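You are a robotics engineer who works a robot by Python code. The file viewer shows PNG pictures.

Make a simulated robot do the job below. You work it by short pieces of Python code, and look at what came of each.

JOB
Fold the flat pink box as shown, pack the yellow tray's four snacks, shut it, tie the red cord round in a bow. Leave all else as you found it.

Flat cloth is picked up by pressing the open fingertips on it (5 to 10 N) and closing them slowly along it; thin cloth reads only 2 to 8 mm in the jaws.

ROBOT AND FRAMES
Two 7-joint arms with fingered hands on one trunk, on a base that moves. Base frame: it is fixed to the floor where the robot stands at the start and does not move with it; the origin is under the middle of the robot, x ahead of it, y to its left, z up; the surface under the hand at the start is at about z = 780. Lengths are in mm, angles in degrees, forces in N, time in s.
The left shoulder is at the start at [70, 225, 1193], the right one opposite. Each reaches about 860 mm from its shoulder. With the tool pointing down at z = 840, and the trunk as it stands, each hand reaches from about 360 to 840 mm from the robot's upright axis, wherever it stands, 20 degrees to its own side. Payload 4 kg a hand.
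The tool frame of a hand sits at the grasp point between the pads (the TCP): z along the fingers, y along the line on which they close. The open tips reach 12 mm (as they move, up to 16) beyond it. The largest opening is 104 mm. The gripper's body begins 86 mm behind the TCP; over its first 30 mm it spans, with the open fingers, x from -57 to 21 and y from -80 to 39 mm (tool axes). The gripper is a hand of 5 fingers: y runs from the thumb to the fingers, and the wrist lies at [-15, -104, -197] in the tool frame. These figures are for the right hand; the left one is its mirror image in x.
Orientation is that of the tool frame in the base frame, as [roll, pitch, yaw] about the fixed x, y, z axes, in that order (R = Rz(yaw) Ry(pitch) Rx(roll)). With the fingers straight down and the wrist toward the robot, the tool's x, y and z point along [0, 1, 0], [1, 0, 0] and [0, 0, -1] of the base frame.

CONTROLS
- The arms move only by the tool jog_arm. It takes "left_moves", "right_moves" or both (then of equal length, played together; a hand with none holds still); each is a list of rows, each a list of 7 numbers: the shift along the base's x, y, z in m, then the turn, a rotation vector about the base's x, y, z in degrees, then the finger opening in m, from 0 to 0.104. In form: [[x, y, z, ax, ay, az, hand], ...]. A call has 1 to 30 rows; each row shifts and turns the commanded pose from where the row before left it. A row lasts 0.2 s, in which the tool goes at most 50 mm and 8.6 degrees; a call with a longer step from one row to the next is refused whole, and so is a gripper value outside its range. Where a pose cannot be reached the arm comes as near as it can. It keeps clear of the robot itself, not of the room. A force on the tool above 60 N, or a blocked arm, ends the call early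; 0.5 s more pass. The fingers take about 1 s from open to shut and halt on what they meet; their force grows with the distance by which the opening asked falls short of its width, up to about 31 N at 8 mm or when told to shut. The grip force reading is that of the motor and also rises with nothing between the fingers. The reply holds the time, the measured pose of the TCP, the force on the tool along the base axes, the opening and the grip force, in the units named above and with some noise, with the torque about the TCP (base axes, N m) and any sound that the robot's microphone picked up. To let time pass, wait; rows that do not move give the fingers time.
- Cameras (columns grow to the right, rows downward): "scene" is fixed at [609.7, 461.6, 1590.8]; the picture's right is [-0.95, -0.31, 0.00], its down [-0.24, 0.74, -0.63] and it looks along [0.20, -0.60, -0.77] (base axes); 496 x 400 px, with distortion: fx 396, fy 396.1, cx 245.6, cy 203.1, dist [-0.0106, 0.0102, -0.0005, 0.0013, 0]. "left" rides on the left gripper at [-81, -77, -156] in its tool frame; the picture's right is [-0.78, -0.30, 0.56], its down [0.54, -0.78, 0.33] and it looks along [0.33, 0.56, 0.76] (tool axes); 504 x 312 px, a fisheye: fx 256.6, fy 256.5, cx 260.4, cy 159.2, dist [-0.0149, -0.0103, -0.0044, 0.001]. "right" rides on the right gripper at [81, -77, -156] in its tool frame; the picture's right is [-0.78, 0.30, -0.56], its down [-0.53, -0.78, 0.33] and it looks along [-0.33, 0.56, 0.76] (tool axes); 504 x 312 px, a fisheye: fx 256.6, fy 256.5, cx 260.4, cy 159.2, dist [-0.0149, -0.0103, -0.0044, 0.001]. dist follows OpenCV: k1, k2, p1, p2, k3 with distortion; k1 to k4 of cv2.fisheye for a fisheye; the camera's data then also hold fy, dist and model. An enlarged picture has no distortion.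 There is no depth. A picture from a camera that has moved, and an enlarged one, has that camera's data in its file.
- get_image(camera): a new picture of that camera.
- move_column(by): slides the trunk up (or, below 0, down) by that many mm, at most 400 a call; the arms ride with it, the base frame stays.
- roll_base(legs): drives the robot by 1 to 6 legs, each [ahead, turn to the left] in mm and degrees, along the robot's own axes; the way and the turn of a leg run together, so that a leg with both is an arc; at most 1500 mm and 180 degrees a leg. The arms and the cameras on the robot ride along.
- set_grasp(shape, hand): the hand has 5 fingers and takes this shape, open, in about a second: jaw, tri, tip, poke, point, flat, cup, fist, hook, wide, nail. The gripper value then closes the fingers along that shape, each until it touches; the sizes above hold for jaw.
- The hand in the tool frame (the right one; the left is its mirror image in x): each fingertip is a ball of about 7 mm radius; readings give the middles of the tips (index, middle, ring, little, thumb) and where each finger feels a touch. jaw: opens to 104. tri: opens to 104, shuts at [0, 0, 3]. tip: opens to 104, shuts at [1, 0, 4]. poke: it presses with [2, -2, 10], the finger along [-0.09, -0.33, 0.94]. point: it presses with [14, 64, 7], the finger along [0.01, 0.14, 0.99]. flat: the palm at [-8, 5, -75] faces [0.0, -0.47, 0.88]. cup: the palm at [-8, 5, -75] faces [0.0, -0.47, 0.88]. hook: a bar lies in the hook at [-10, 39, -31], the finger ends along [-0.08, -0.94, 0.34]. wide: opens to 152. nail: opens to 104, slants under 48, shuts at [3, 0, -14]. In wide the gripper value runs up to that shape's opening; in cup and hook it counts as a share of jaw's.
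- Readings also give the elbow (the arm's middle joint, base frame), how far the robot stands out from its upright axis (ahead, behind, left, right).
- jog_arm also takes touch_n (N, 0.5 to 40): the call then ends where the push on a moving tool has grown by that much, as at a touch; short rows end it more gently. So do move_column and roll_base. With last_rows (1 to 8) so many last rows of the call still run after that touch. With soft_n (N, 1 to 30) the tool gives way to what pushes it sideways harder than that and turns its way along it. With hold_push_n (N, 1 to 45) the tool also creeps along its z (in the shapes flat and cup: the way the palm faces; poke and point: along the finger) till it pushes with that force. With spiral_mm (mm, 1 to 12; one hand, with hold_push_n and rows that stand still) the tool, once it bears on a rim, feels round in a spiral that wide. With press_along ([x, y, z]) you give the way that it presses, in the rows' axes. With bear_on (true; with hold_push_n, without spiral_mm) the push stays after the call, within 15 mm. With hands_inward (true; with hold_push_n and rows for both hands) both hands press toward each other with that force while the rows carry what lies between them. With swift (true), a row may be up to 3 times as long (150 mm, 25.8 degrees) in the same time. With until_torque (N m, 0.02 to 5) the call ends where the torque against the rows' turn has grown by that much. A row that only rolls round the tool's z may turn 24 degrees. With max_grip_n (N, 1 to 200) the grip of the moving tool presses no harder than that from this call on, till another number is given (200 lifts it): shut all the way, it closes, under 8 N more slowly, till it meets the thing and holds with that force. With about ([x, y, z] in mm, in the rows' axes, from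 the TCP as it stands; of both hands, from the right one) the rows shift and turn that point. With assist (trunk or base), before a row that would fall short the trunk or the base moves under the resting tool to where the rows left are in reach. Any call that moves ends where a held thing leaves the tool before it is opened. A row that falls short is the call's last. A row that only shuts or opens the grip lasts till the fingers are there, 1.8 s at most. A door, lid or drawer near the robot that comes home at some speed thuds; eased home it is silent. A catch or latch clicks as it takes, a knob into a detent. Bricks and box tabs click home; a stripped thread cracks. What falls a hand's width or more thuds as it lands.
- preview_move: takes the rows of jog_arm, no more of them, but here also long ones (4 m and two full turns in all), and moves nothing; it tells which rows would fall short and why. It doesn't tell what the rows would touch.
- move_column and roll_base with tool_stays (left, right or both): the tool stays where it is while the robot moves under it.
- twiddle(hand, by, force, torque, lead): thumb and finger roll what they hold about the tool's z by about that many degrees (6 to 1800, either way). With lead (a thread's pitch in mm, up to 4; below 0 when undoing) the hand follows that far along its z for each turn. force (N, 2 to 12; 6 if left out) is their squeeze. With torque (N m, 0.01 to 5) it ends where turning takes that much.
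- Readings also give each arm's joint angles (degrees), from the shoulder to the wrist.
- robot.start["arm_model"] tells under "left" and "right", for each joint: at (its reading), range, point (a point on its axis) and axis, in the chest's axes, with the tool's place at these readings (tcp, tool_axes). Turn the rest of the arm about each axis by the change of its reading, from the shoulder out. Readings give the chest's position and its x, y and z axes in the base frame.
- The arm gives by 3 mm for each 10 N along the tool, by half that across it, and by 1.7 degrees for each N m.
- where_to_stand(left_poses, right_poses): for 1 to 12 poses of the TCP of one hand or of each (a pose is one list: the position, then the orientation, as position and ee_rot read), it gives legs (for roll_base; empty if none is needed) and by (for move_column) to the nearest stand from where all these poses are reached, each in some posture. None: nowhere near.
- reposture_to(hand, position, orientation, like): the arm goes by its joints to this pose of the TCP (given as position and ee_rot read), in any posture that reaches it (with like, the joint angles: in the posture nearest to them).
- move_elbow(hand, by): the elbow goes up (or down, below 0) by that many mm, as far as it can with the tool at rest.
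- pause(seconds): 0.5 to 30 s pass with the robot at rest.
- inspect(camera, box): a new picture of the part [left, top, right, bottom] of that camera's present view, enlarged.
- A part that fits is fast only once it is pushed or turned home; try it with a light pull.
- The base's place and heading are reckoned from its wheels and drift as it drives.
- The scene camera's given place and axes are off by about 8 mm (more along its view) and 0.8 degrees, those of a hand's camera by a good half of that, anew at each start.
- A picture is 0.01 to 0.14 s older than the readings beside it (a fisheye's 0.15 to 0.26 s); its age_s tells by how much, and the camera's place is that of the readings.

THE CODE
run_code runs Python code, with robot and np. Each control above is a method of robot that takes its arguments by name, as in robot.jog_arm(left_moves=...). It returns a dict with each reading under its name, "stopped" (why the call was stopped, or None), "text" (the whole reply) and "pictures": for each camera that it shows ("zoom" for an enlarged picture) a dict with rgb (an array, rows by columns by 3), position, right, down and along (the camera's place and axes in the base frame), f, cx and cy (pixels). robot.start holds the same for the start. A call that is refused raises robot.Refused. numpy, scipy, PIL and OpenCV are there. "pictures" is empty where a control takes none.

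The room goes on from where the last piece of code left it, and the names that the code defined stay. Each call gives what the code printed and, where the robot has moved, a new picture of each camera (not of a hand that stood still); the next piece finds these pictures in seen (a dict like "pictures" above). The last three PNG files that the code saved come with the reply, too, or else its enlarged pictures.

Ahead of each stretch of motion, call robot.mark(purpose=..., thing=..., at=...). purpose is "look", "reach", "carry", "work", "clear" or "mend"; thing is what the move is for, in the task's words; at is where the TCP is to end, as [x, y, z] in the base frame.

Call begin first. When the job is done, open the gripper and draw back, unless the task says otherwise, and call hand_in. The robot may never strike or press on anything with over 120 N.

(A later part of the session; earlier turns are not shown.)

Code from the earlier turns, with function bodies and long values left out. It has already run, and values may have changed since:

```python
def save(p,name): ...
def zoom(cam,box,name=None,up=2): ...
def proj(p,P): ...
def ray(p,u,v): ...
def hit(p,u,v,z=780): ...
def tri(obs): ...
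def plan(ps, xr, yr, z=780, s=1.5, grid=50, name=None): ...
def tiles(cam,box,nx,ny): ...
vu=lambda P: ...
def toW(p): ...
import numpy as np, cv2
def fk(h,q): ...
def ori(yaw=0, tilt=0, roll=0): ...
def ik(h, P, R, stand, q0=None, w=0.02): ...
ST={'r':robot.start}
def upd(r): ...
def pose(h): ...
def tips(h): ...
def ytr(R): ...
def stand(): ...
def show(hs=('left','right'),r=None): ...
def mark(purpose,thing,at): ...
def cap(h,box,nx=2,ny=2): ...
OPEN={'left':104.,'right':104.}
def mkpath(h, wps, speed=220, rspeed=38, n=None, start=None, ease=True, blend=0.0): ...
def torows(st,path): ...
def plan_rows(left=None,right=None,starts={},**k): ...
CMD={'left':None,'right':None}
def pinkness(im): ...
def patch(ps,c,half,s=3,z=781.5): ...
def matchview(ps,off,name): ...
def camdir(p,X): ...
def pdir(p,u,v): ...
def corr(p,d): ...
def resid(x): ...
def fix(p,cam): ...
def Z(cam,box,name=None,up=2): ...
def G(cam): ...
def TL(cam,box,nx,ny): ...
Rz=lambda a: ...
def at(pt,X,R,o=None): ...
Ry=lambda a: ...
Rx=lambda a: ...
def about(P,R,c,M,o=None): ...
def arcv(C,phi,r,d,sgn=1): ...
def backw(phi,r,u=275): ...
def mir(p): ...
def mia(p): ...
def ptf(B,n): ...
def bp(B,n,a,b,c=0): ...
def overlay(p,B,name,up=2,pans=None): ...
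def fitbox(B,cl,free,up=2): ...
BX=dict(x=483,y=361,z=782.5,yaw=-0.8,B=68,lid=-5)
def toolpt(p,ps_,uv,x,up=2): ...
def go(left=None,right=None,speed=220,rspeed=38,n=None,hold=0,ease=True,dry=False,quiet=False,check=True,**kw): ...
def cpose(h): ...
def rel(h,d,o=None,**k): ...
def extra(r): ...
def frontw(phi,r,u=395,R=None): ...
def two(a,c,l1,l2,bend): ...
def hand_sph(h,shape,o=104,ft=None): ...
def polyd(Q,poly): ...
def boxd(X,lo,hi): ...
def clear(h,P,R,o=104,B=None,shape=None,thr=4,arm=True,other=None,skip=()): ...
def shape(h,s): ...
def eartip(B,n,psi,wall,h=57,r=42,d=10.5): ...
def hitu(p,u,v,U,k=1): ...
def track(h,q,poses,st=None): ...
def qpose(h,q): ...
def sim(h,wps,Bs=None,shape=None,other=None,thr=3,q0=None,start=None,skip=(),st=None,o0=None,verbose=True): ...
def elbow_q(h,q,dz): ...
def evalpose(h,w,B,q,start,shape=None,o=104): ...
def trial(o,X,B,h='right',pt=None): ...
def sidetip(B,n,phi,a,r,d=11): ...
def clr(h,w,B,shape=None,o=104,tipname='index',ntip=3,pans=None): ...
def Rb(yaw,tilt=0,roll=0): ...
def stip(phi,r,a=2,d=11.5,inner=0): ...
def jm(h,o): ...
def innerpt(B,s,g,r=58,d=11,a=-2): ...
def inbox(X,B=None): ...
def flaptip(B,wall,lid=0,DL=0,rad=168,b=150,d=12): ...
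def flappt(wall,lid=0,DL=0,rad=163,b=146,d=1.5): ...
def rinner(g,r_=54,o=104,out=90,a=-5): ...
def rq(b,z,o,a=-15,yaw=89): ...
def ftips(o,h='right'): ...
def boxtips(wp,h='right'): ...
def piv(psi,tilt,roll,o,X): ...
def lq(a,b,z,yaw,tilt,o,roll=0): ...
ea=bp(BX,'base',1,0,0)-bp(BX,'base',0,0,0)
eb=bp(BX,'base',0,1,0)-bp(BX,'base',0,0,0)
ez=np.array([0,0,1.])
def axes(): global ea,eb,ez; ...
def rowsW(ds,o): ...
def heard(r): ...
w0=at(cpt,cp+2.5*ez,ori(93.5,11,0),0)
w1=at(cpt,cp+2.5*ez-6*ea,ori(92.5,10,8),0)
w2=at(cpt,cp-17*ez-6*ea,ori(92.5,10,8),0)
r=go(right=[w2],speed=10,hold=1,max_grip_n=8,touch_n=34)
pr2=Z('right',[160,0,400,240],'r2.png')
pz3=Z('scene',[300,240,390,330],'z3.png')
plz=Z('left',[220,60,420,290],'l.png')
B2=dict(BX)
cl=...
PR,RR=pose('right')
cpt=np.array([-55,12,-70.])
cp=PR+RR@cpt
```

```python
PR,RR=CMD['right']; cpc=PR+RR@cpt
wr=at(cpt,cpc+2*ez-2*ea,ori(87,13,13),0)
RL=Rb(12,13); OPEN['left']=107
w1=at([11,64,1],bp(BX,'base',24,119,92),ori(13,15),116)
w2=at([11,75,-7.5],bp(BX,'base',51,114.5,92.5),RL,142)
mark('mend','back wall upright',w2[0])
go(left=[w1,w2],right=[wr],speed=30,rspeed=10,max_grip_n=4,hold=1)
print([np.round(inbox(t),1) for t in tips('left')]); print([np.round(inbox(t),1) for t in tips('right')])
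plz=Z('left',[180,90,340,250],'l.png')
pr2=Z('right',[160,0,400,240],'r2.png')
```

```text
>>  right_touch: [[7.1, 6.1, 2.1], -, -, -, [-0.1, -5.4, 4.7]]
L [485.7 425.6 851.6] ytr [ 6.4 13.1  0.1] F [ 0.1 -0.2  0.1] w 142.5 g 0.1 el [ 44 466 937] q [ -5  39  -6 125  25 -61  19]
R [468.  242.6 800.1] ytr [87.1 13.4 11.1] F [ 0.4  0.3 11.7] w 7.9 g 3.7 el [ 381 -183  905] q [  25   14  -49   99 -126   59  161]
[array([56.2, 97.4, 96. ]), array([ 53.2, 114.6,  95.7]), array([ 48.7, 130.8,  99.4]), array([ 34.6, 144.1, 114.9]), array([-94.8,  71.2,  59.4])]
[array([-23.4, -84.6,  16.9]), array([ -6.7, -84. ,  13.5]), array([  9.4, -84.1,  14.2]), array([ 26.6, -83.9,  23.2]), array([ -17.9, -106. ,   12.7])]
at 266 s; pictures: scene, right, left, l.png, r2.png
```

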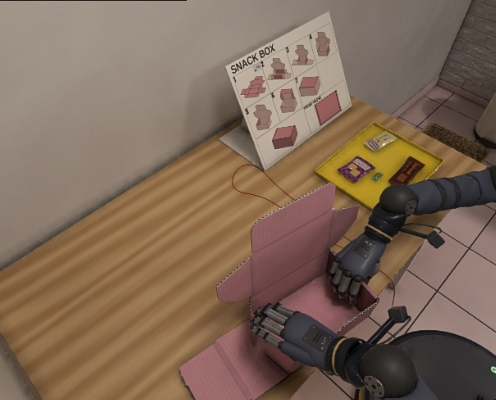

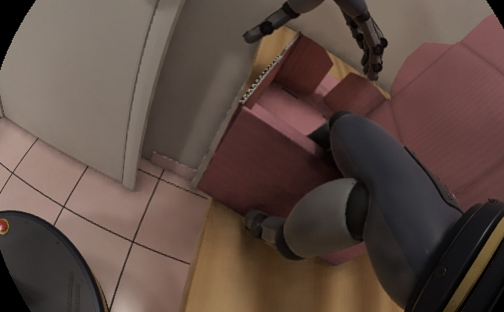

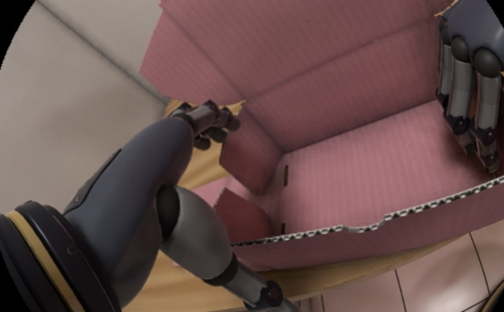

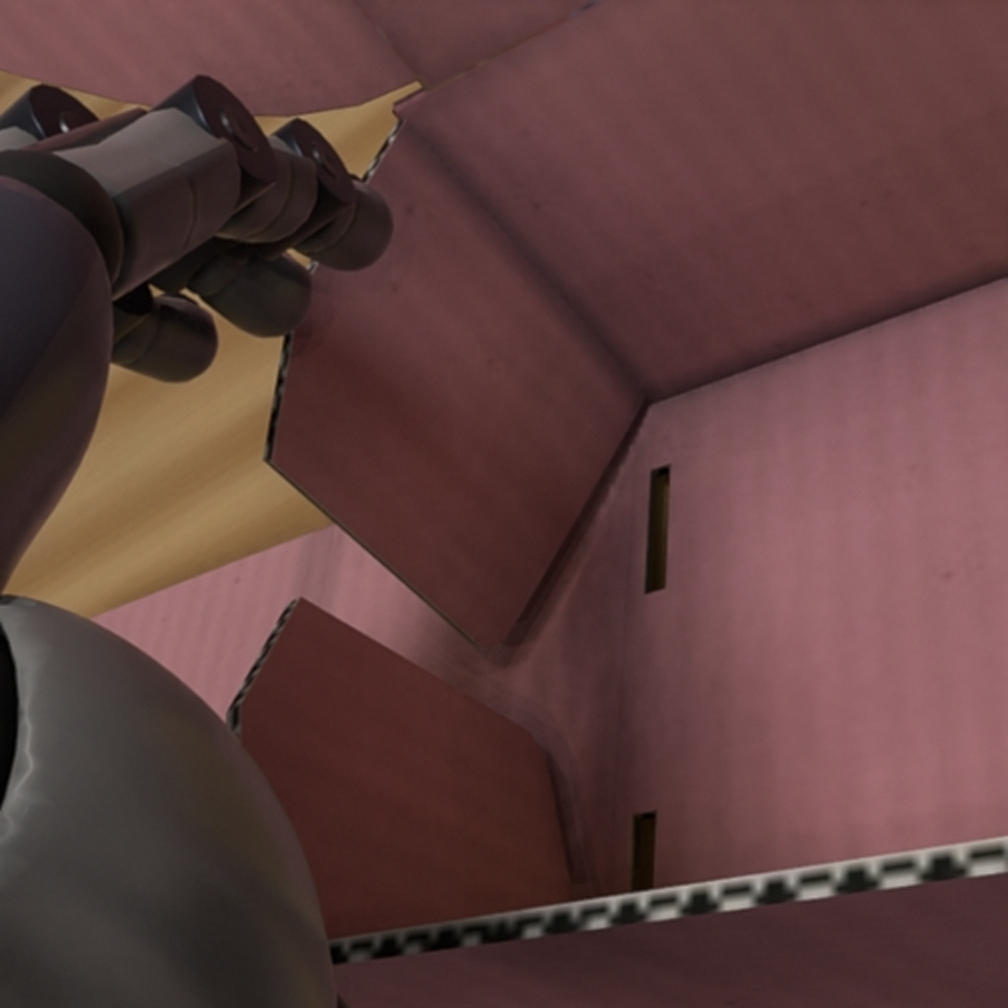

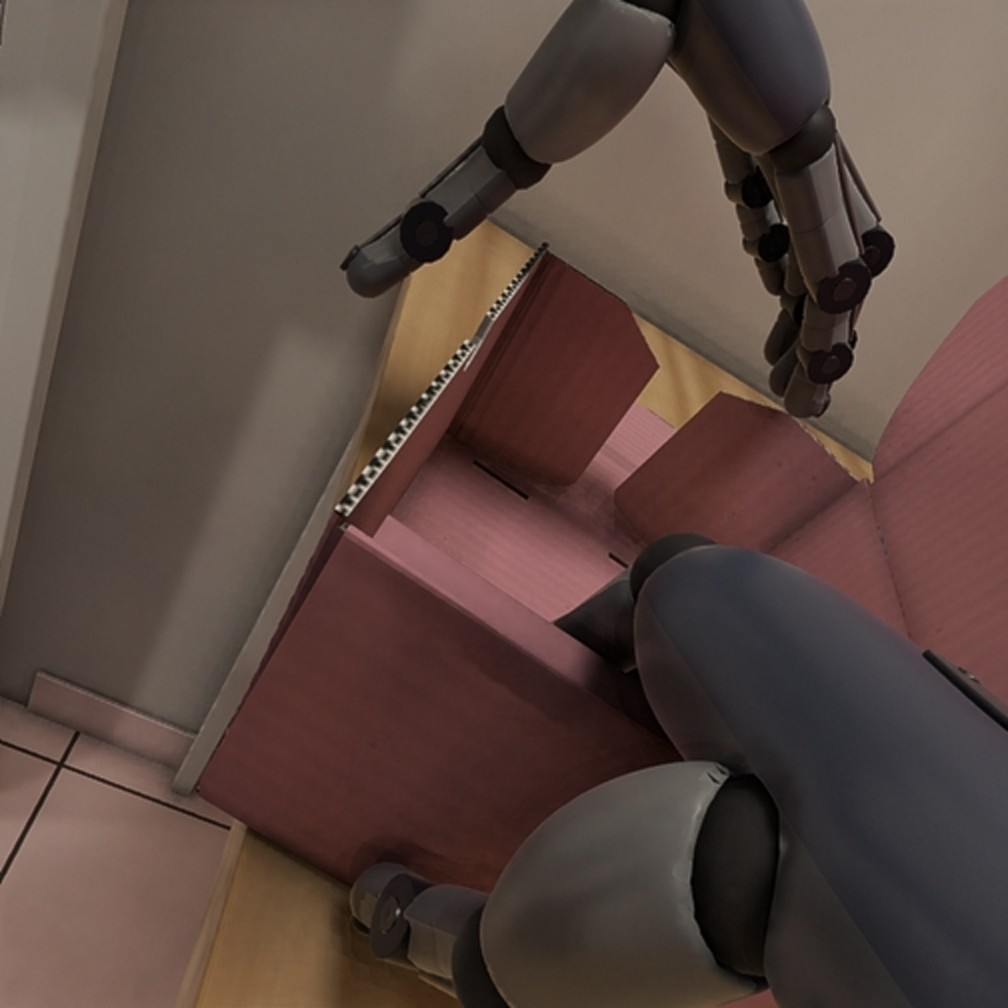

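```python
B2=dict(BX); B2.update(yaw=-10)
cl=[(pr2,(501,480),'base',(-35.3,102)),(pr2,(868,482),'B',(150.5,105.3)),(pr2,(546,247),'F',(-150.5,105.3)),
    (pr2,(346,512),'F',(-150.5,-105.3)),(plz,(658,529),'base',(35.3,102)),(plz,(650,403),'base',(67.5,105.3)),(plz,(398,108),'B',(150.5,105.3)),
    (plz,(298,602),'FL',(-131,167.5)),(plz,(268,458),'BL',(131,167.5)),(pr2,(720,392),'BL',(131,167.5))]
fitbox(B2,cl,['x','y','yaw','F','B','FL','BL']); BX.update(B2); axes()
print(np.round(inbox(pose('right')[0]),1),[np.round(inbox(t),1) for t in tips('right')])
print([np.round(inbox(t),1) for t in tips('left')])
for ab in [(148.5,105.3),(145,143),(131,167.5)]: print(np.round(inbox(bp(BX,'BL',*ab)),1))
```

```text
{'x': 509.0, 'y': 343.8, 'yaw': -11.3, 'F': 87.6, 'B': 82.5, 'FL': 76.7, 'BL': 65.2} res [3.6 2.2 1.7 1.3 1.8 1.1 2.6 3.3 2.  4.2]
[ -20.3 -107.2   17.1] [array([-27.9, -96.9,  16.9]), array([-11.4, -94.7,  13.5]), array([  4.6, -93.2,  14.2]), array([ 21.7, -91.3,  23.2]), array([ -20.3, -117.7,   12.7])]
[array([33. , 92.1, 96. ]), array([ 28.3, 108.9,  95.7]), array([ 22.2, 124.6,  99.4]), array([  6.8, 136.4, 114.9]), array([-114.6,   50.9,   59.4])]
[ 78.1 105.3  80.3]
[ 43.7 121.1  81.3]
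[ 19.9 131.4  70.4]
at 266 s; pictures: none, as the robot has not moved
```

```python
plw=Z('left',[200,60,500,290],'l2.png')
B2=dict(BX)
cl=[(plz,(658,529),'base',(35.3,102)),(plz,(650,403),'base',(67.5,105.3)),(plz,(398,108),'B',(150.5,105.3)),(plz,(645,813),'base',(-22.3,102)),(plz,(1008,277),'base',(67.5,20)),
    (plz,(298,602),'FL',(-131,167.5)),(plz,(268,458),'BL',(131,167.5))]
cl.pop(4)
fitbox(B2,cl,['x','y','yaw','B','FL','BL'])
overlay(plz,B2,'l.png'); overlay(plw,B2,'l2.png'); overlay(plw,BX,'l3.png')
```

```text
{'x': 510.3, 'y': 343.3, 'yaw': -11.9, 'B': 82.7, 'FL': 75.0, 'BL': 62.6} res [0.5 1.2 0.7 0.7 1.7 0.3]
at 266 s; pictures: l.png, l2.png, l3.png
```

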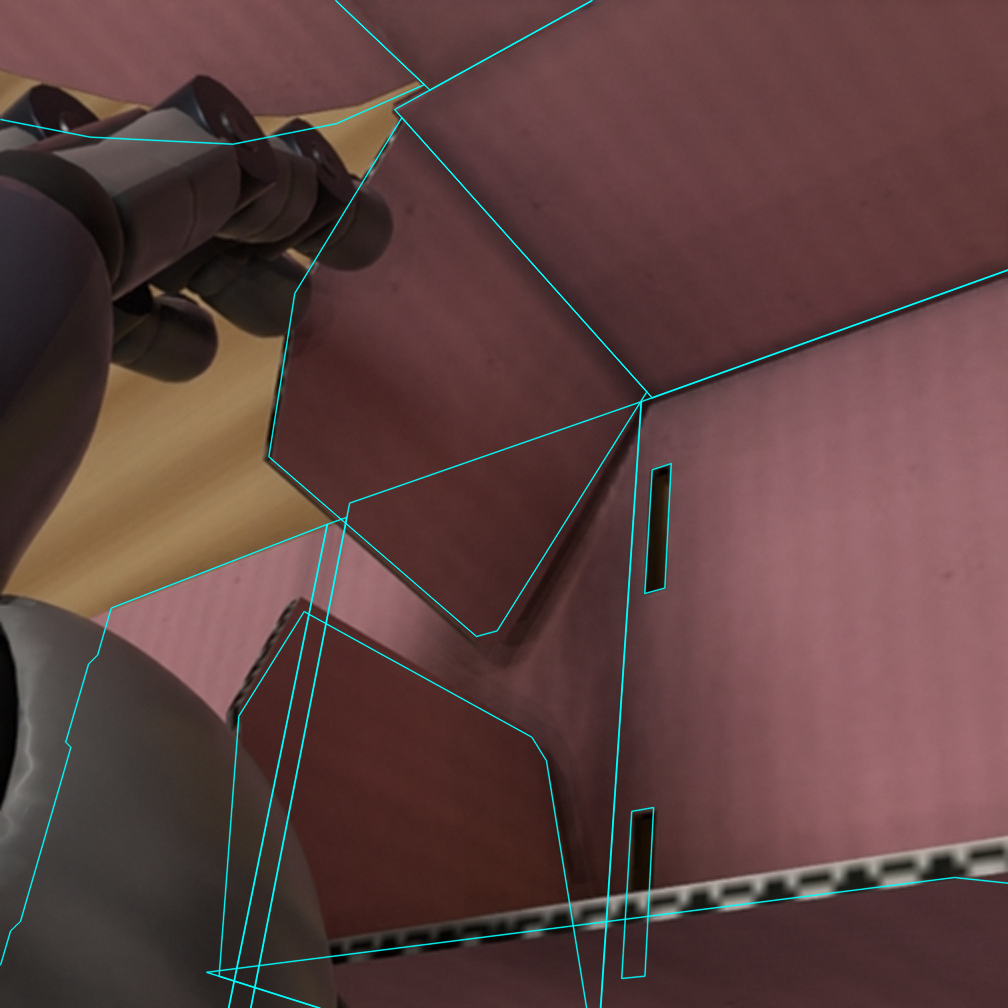

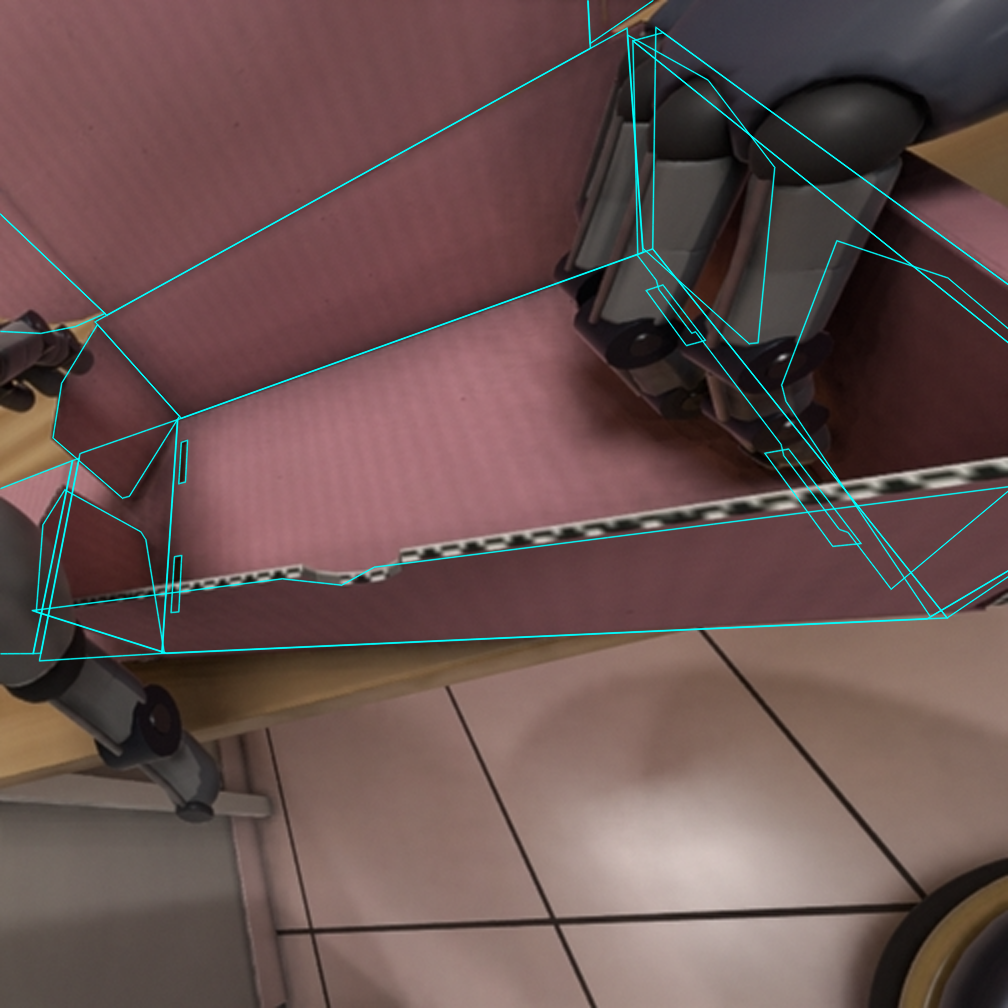

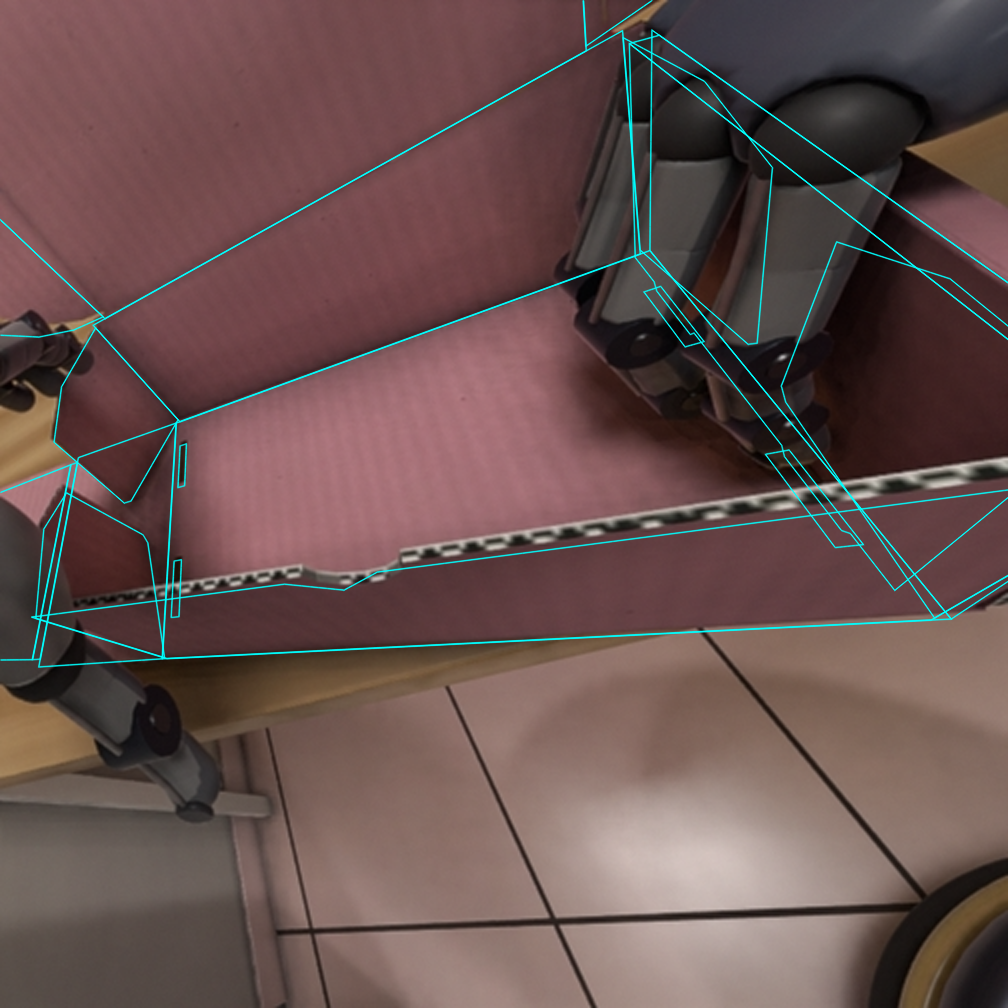

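```python
BX.update(B2); axes()
RL=Rb(15,13)
w2=at([11,75,-7.5],bp(BX,'base',54,117.3,90.5),RL,142)
sim('left',[w2],BX,'jaw')
go(left=[w2],speed=35,rspeed=10,hold=1,max_grip_n=12)
print([np.round(inbox(t),1) for t in tips('left')])
t=inbox(tips('left')[1]); corr=(54-t[0])*ea+(117.3-t[1])*eb
r=upd(robot.jog_arm(left_moves=rowsW([corr-1.5*ez,-1.5*ez,0*ez,0*ez],142),hold_push_n=5)); CMD['left']=None; extra(r); show()
print([np.round(inbox(t),1) for t in tips('left')])
plz=Z('left',[180,90,340,250],'l.png')
```

```text
0 [517 432 849] q [  2  39  -9 118  30 -59  14] el [ 73 477 936]  
  >>  left_touch: [-, -, -, -, [0.4, -51.7, -30.9]] | right_touch: [[6.7, 7.1, 2.7], [-10.2, 3.9, 2.9], -, -, [-0.4, -4.3, 2.7]]
L [515.9 433.3 848.7] ytr [ 3.1 12.9 -0.3] F [-1.8  0.1 -0.5] w 141.9 g 0.1 el [ 74 479 936] q [  2  39  -9 118  30 -60  14]
[array([ 59.7, 102.5,  92.9]), array([ 55.7, 119.4,  92.5]), array([ 50.5, 135.4,  96.1]), array([ 36.5, 148.1, 111.4]), array([-89.8,  68.1,  56.8])]
  >>  left_touch: [-, -, -, -, [0.8, -50.3, -33.1]] | right_touch: [[7.2, 7.4, 1.9], [-9.7, 4.4, 2.9], -, -, [0.3, -4.8, 3.0]] | Lmean [-1.97  1.42  2.06] | Rmean [ 0.76  4.02 10.67]
L [515.8 431.  843. ] ytr [ 3.1 12.7 -0.1] F [-1.6  1.7  2.5] w 142.5 g 0.0 el [ 72 478 936] q [  1  39  -9 118  30 -59  14]
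R [467.4 242.8 800.1] ytr [87.1 13.4 11. ] F [ 0.2  3.7 11.4] w 7.9 g 4.3 el [ 384 -183  905] q [  25   14  -49   98 -126   59  161]
[array([ 60.2, 100.2,  86.9]), array([ 56.2, 117.1,  86.6]), array([ 51. , 133.1,  90.2]), array([ 37.1, 145.8, 105.7]), array([-89.2,  66.7,  52.2])]
Traceback (most recent call last):
  File "code131", line 11, in <module>
    plz=Z('left',[180,90,340,250],'l.png')
  File "code14", line 12, in Z
    def Z(cam,box,name=None,up=2): return fix(toW(zoom(cam,box,name,up)),cam)
                                          ~~~^^^^^^^^^^^^^^^^^^^^^^^^^^^^^^^^
  File "code14", line 11, in fix
    q=dict(p); c,M=corr(p,DELTA[cam]); q['position']=c; q['right'],q['down'],q['along']=M.T; return q
                   ~~~~^^^^^^^^^^^^^^
TypeError: 'numpy.ndarray' object is not callable
at 269 s; pictures: scene, left, l.png
```

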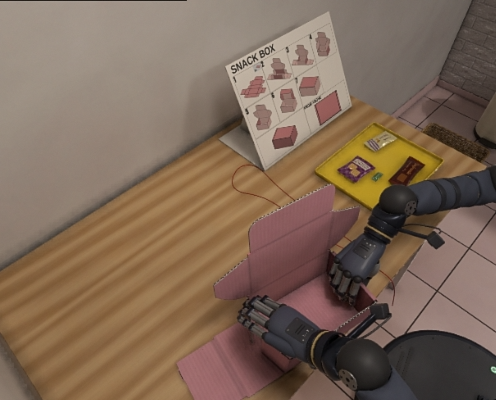

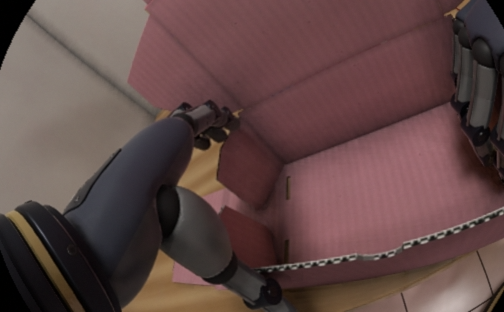

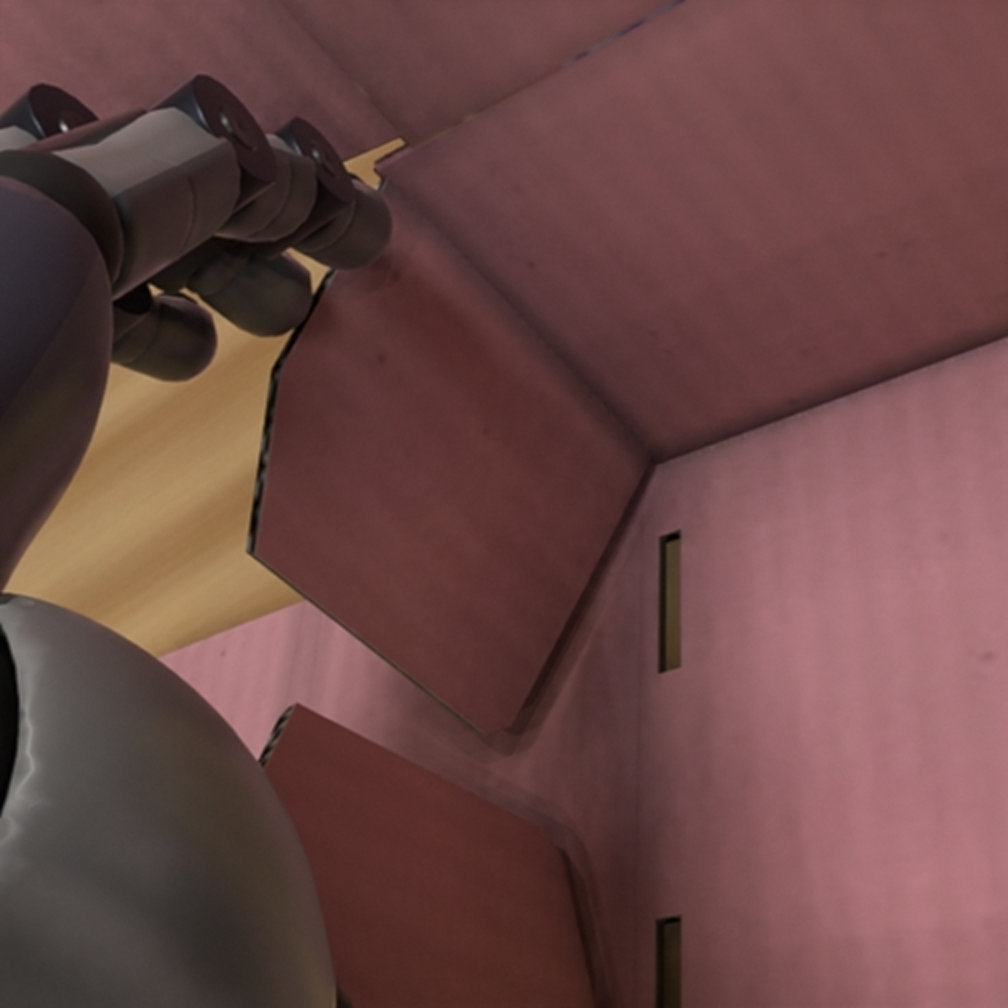

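```python
import linecache,re
def findsrc(name):
    out=[]
    for k,v in linecache.cache.items():
        if k.startswith('code') and len(v)>2:
            L=v[2]
            for i,l in enumerate(L):
                if l.startswith('def '+name+'('):
                    j=i+1
                    while j<len(L) and (L[j].startswith(' ') or not L[j].strip()): j+=1
                    out.append((k,''.join(L[i:j])))
    return out
for k,s in findsrc('corr'): print(k); print(s)
```

```text
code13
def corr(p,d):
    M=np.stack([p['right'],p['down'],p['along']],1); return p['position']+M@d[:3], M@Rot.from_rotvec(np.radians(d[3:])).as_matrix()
at 269 s; pictures: none, as the robot has not moved
```

```python
exec(findsrc('corr')[0][1])
plz=Z('left',[180,90,340,250],'l.png')
B2=dict(BX)
cl=[(plz,(670,601),'base',(35.3,102)),(plz,(654,463),'base',(67.5,105.3)),(plz,(377,167),'B',(150.5,105.3)),(plz,(668,918),'base',(-22.3,102)),
    (plz,(294,705),'FL',(-131,167.5)),(plz,(250,551),'BL',(131,167.5))]
fitbox(B2,cl,['x','y','yaw','B','FL','BL']); BX.update(B2); axes()
print([np.round(inbox(t),1) for t in tips('left')])
for ab in [(148.5,105.3),(145,143),(131,167.5)]: print(np.round(inbox(bp(BX,'BL',*ab)),1))
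pr2=Z('right',[220,0,400,150],'r2.png')
```

```text
{'x': 512.3, 'y': 340.9, 'yaw': -13.1, 'B': 84.2, 'FL': 76.4, 'BL': 62.7} res [0.5 1.4 1.1 0.9 1.2 0.4]
[array([ 55.5, 103.3,  86.9]), array([ 51.2, 120.1,  86.6]), array([ 45.6, 136. ,  90.2]), array([ 31.5, 148.4, 105.7]), array([-93.1,  66.7,  52.2])]
[ 75.7 105.3  80.6]
[ 42.  122.6  80.5]
[ 19.  133.8  68.8]
at 269 s; pictures: l.png, r2.png
```

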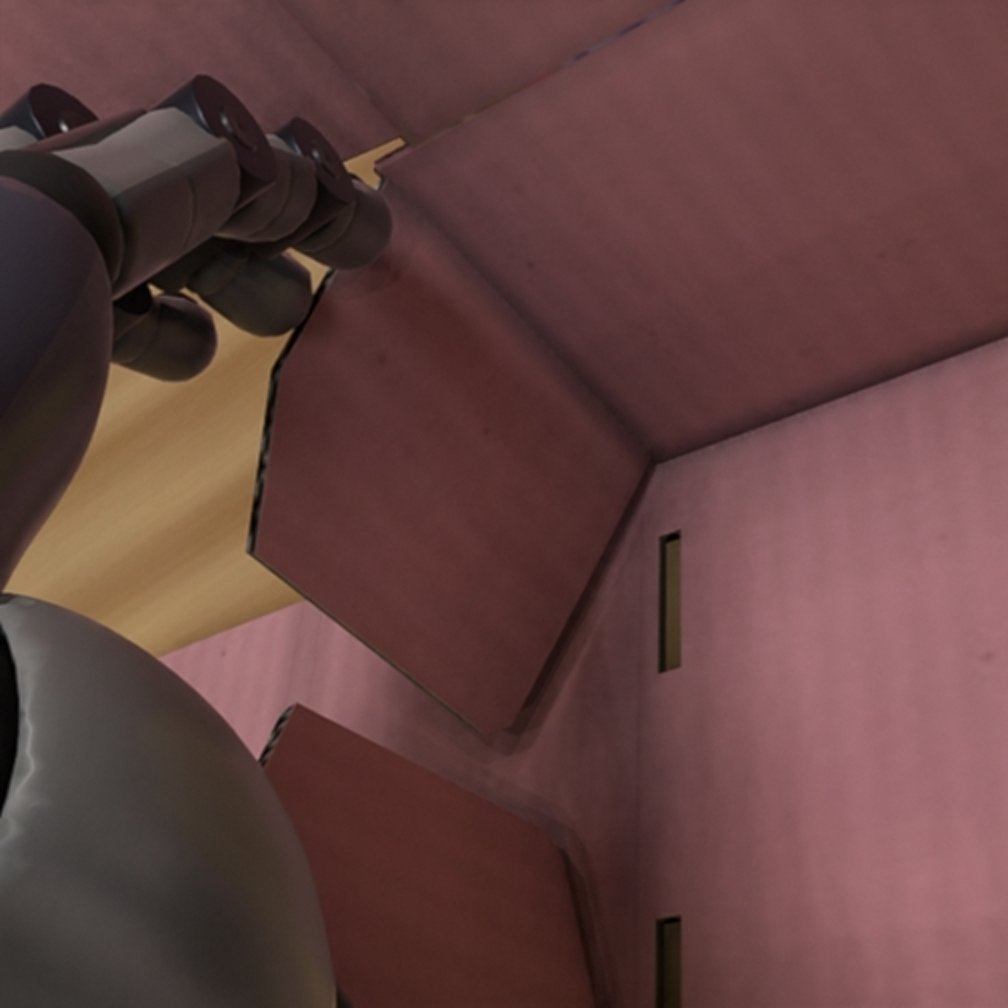

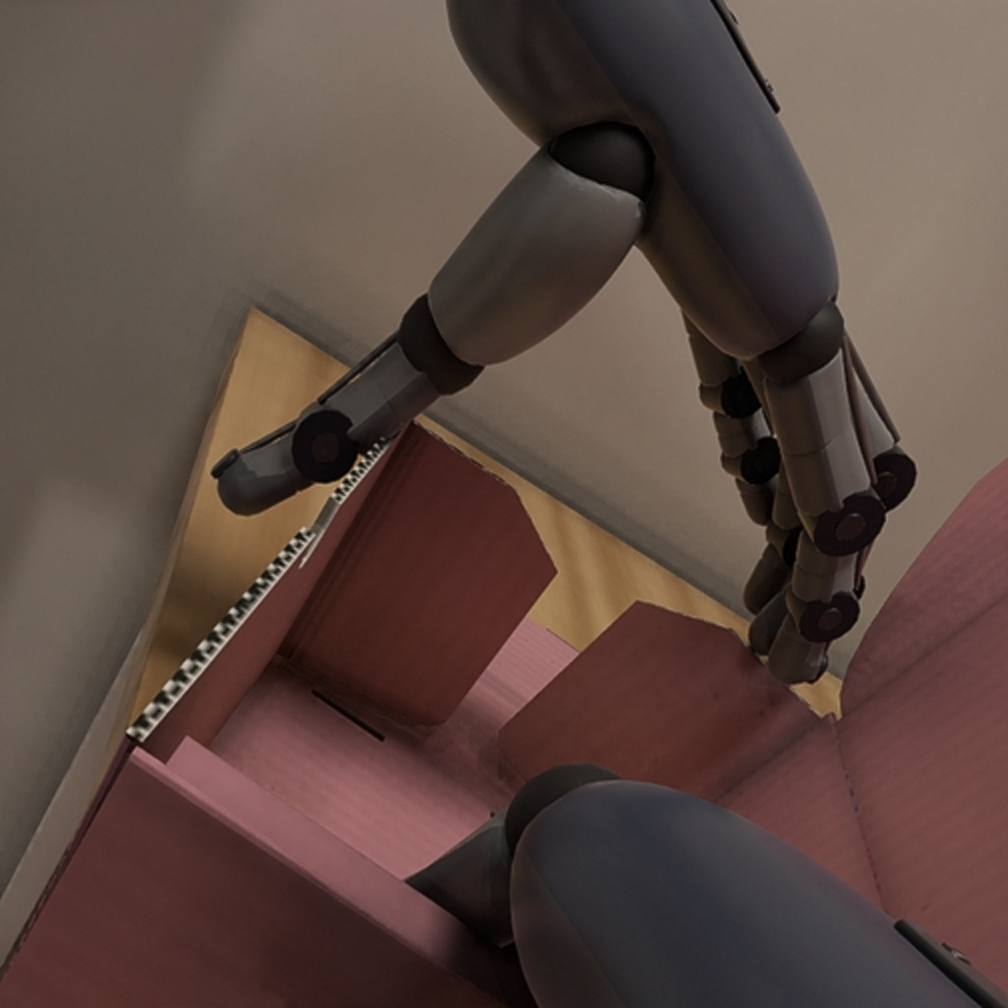

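```python
PR,RR=CMD['right']; PL,RL=pose('left')
go(right=[(PR+7.5*ez+1.5*eb,RR,0)],left=[(PL-1*ea-1.8*eb-0.5*ez,RL,142)],speed=15,quiet=True)
ds=[-0.5*ea-1*ez]*2+[0*ea]*1+[-2*ea-0.6*ez+0.3*eb]*5+[0*ea]*2
r=upd(robot.jog_arm(left_moves=rowsW(ds,142),hold_push_n=6)); CMD['left']=None; extra(r); show()
print([np.round(inbox(t),1) for t in tips('left')])
pr2=Z('right',[160,0,400,240],'r2.png')
pz3=Z('scene',[300,240,390,330],'z3.png')
```

```text
>>  left_touch: [-, [9.7, 77.0, -5.0], -, -, -] | right_touch: [[7.0, 6.8, 3.2], [-9.8, 3.7, 2.6], -, -, [-0.5, -4.2, 2.3]] | Lmean [0.12 0.28 5.74] | Rmean [0.63 2.29 3.33]
L [505.  433.5 837.6] ytr [ 3.1 13.8  0.2] F [0.3 0.3 5.8] w 142.3 g 0.0 el [ 57 473 934] q [ -2  39  -8 119  29 -56  14]
R [467.4 241.8 801.2] ytr [87.  13.1 12.3] F [0.8 2.  2.5] w 7.8 g 4.1 el [ 384 -183  905] q [  25   14  -49   98 -125   60  162]
[array([ 44. , 103. ,  82.9]), array([ 40. , 119.6,  82.5]), array([ 34. , 135.7,  86.4]), array([ 20.6, 147.9, 103.7]), array([-104.2,   66.2,   45.5])]
at 273 s; pictures: scene, left, r2.png, z3.png
```

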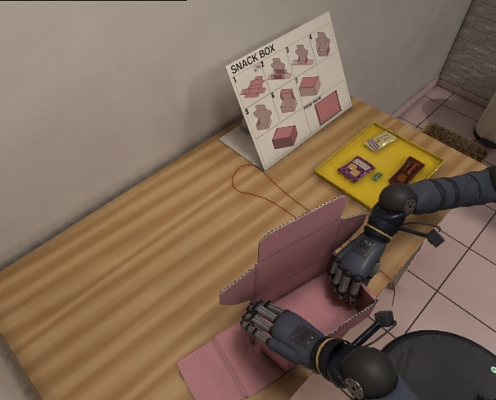

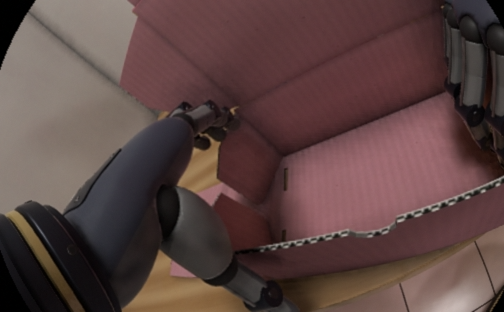

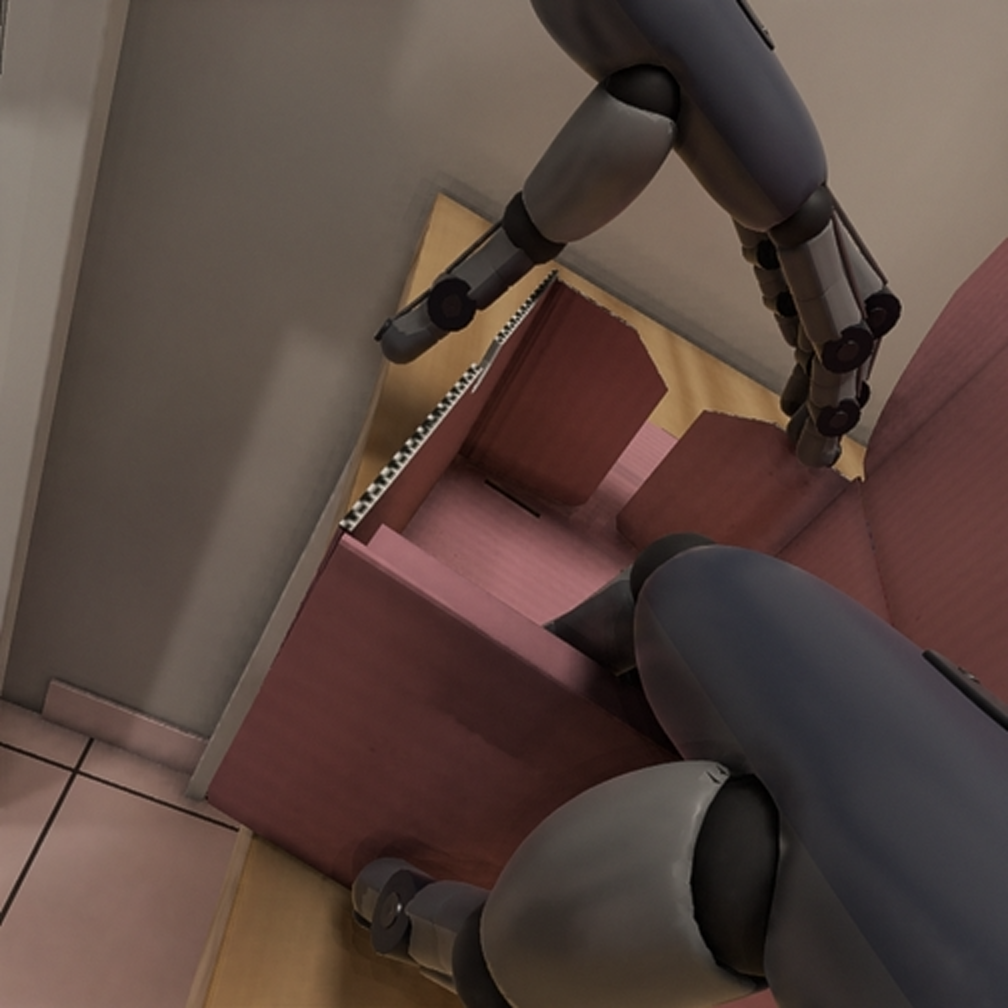

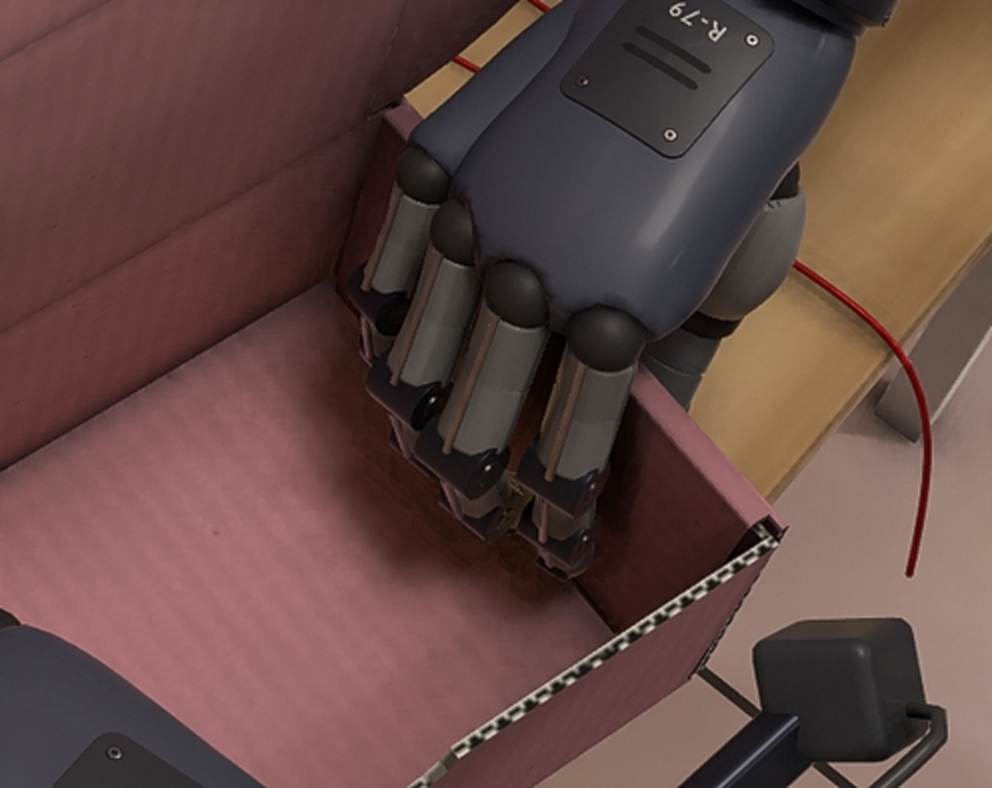

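```python
PR,RR=CMD['right']
mark('work','right inner wall tabs',PR-6*ez)
r=go(right=[(PR-22*ez,ori(87,13,14.5),0)],speed=12,hold=1,max_grip_n=7,touch_n=32)
print([np.round(inbox(t),1) for t in tips('right')], r['right_moment'])
pr=Z('right',[215,95,295,175],'r.png')
pzf=Z('scene',[345,285,385,320],'z.png')
```

```text
>>  left_touch: [-, [8.7, 75.8, -4.8], -, -, -] | right_touch: [[7.8, 6.3, 3.0], [-10.3, 3.5, 1.8], -, -, [1.4, -4.9, 3.5]] | heard: click, click
R [468.  243.1 799. ] ytr [87.2 14.  11. ] F [-3.1 -2.6 32.7] w 7.9 g 7.4 el [ 380 -183  903] q [  24   14  -49   98 -125   58  160]
[array([-29.2, -95.1,  16.9]), array([-12.1, -93.4,  12.6]), array([  3.6, -90.5,  13.3]), array([ 21.9, -88.1,  23.5]), array([ -21.5, -115.3,   12.5])] [-1.14, -1.15, 0.1]
at 275 s; pictures: scene, right, left, r.png, z.png
```

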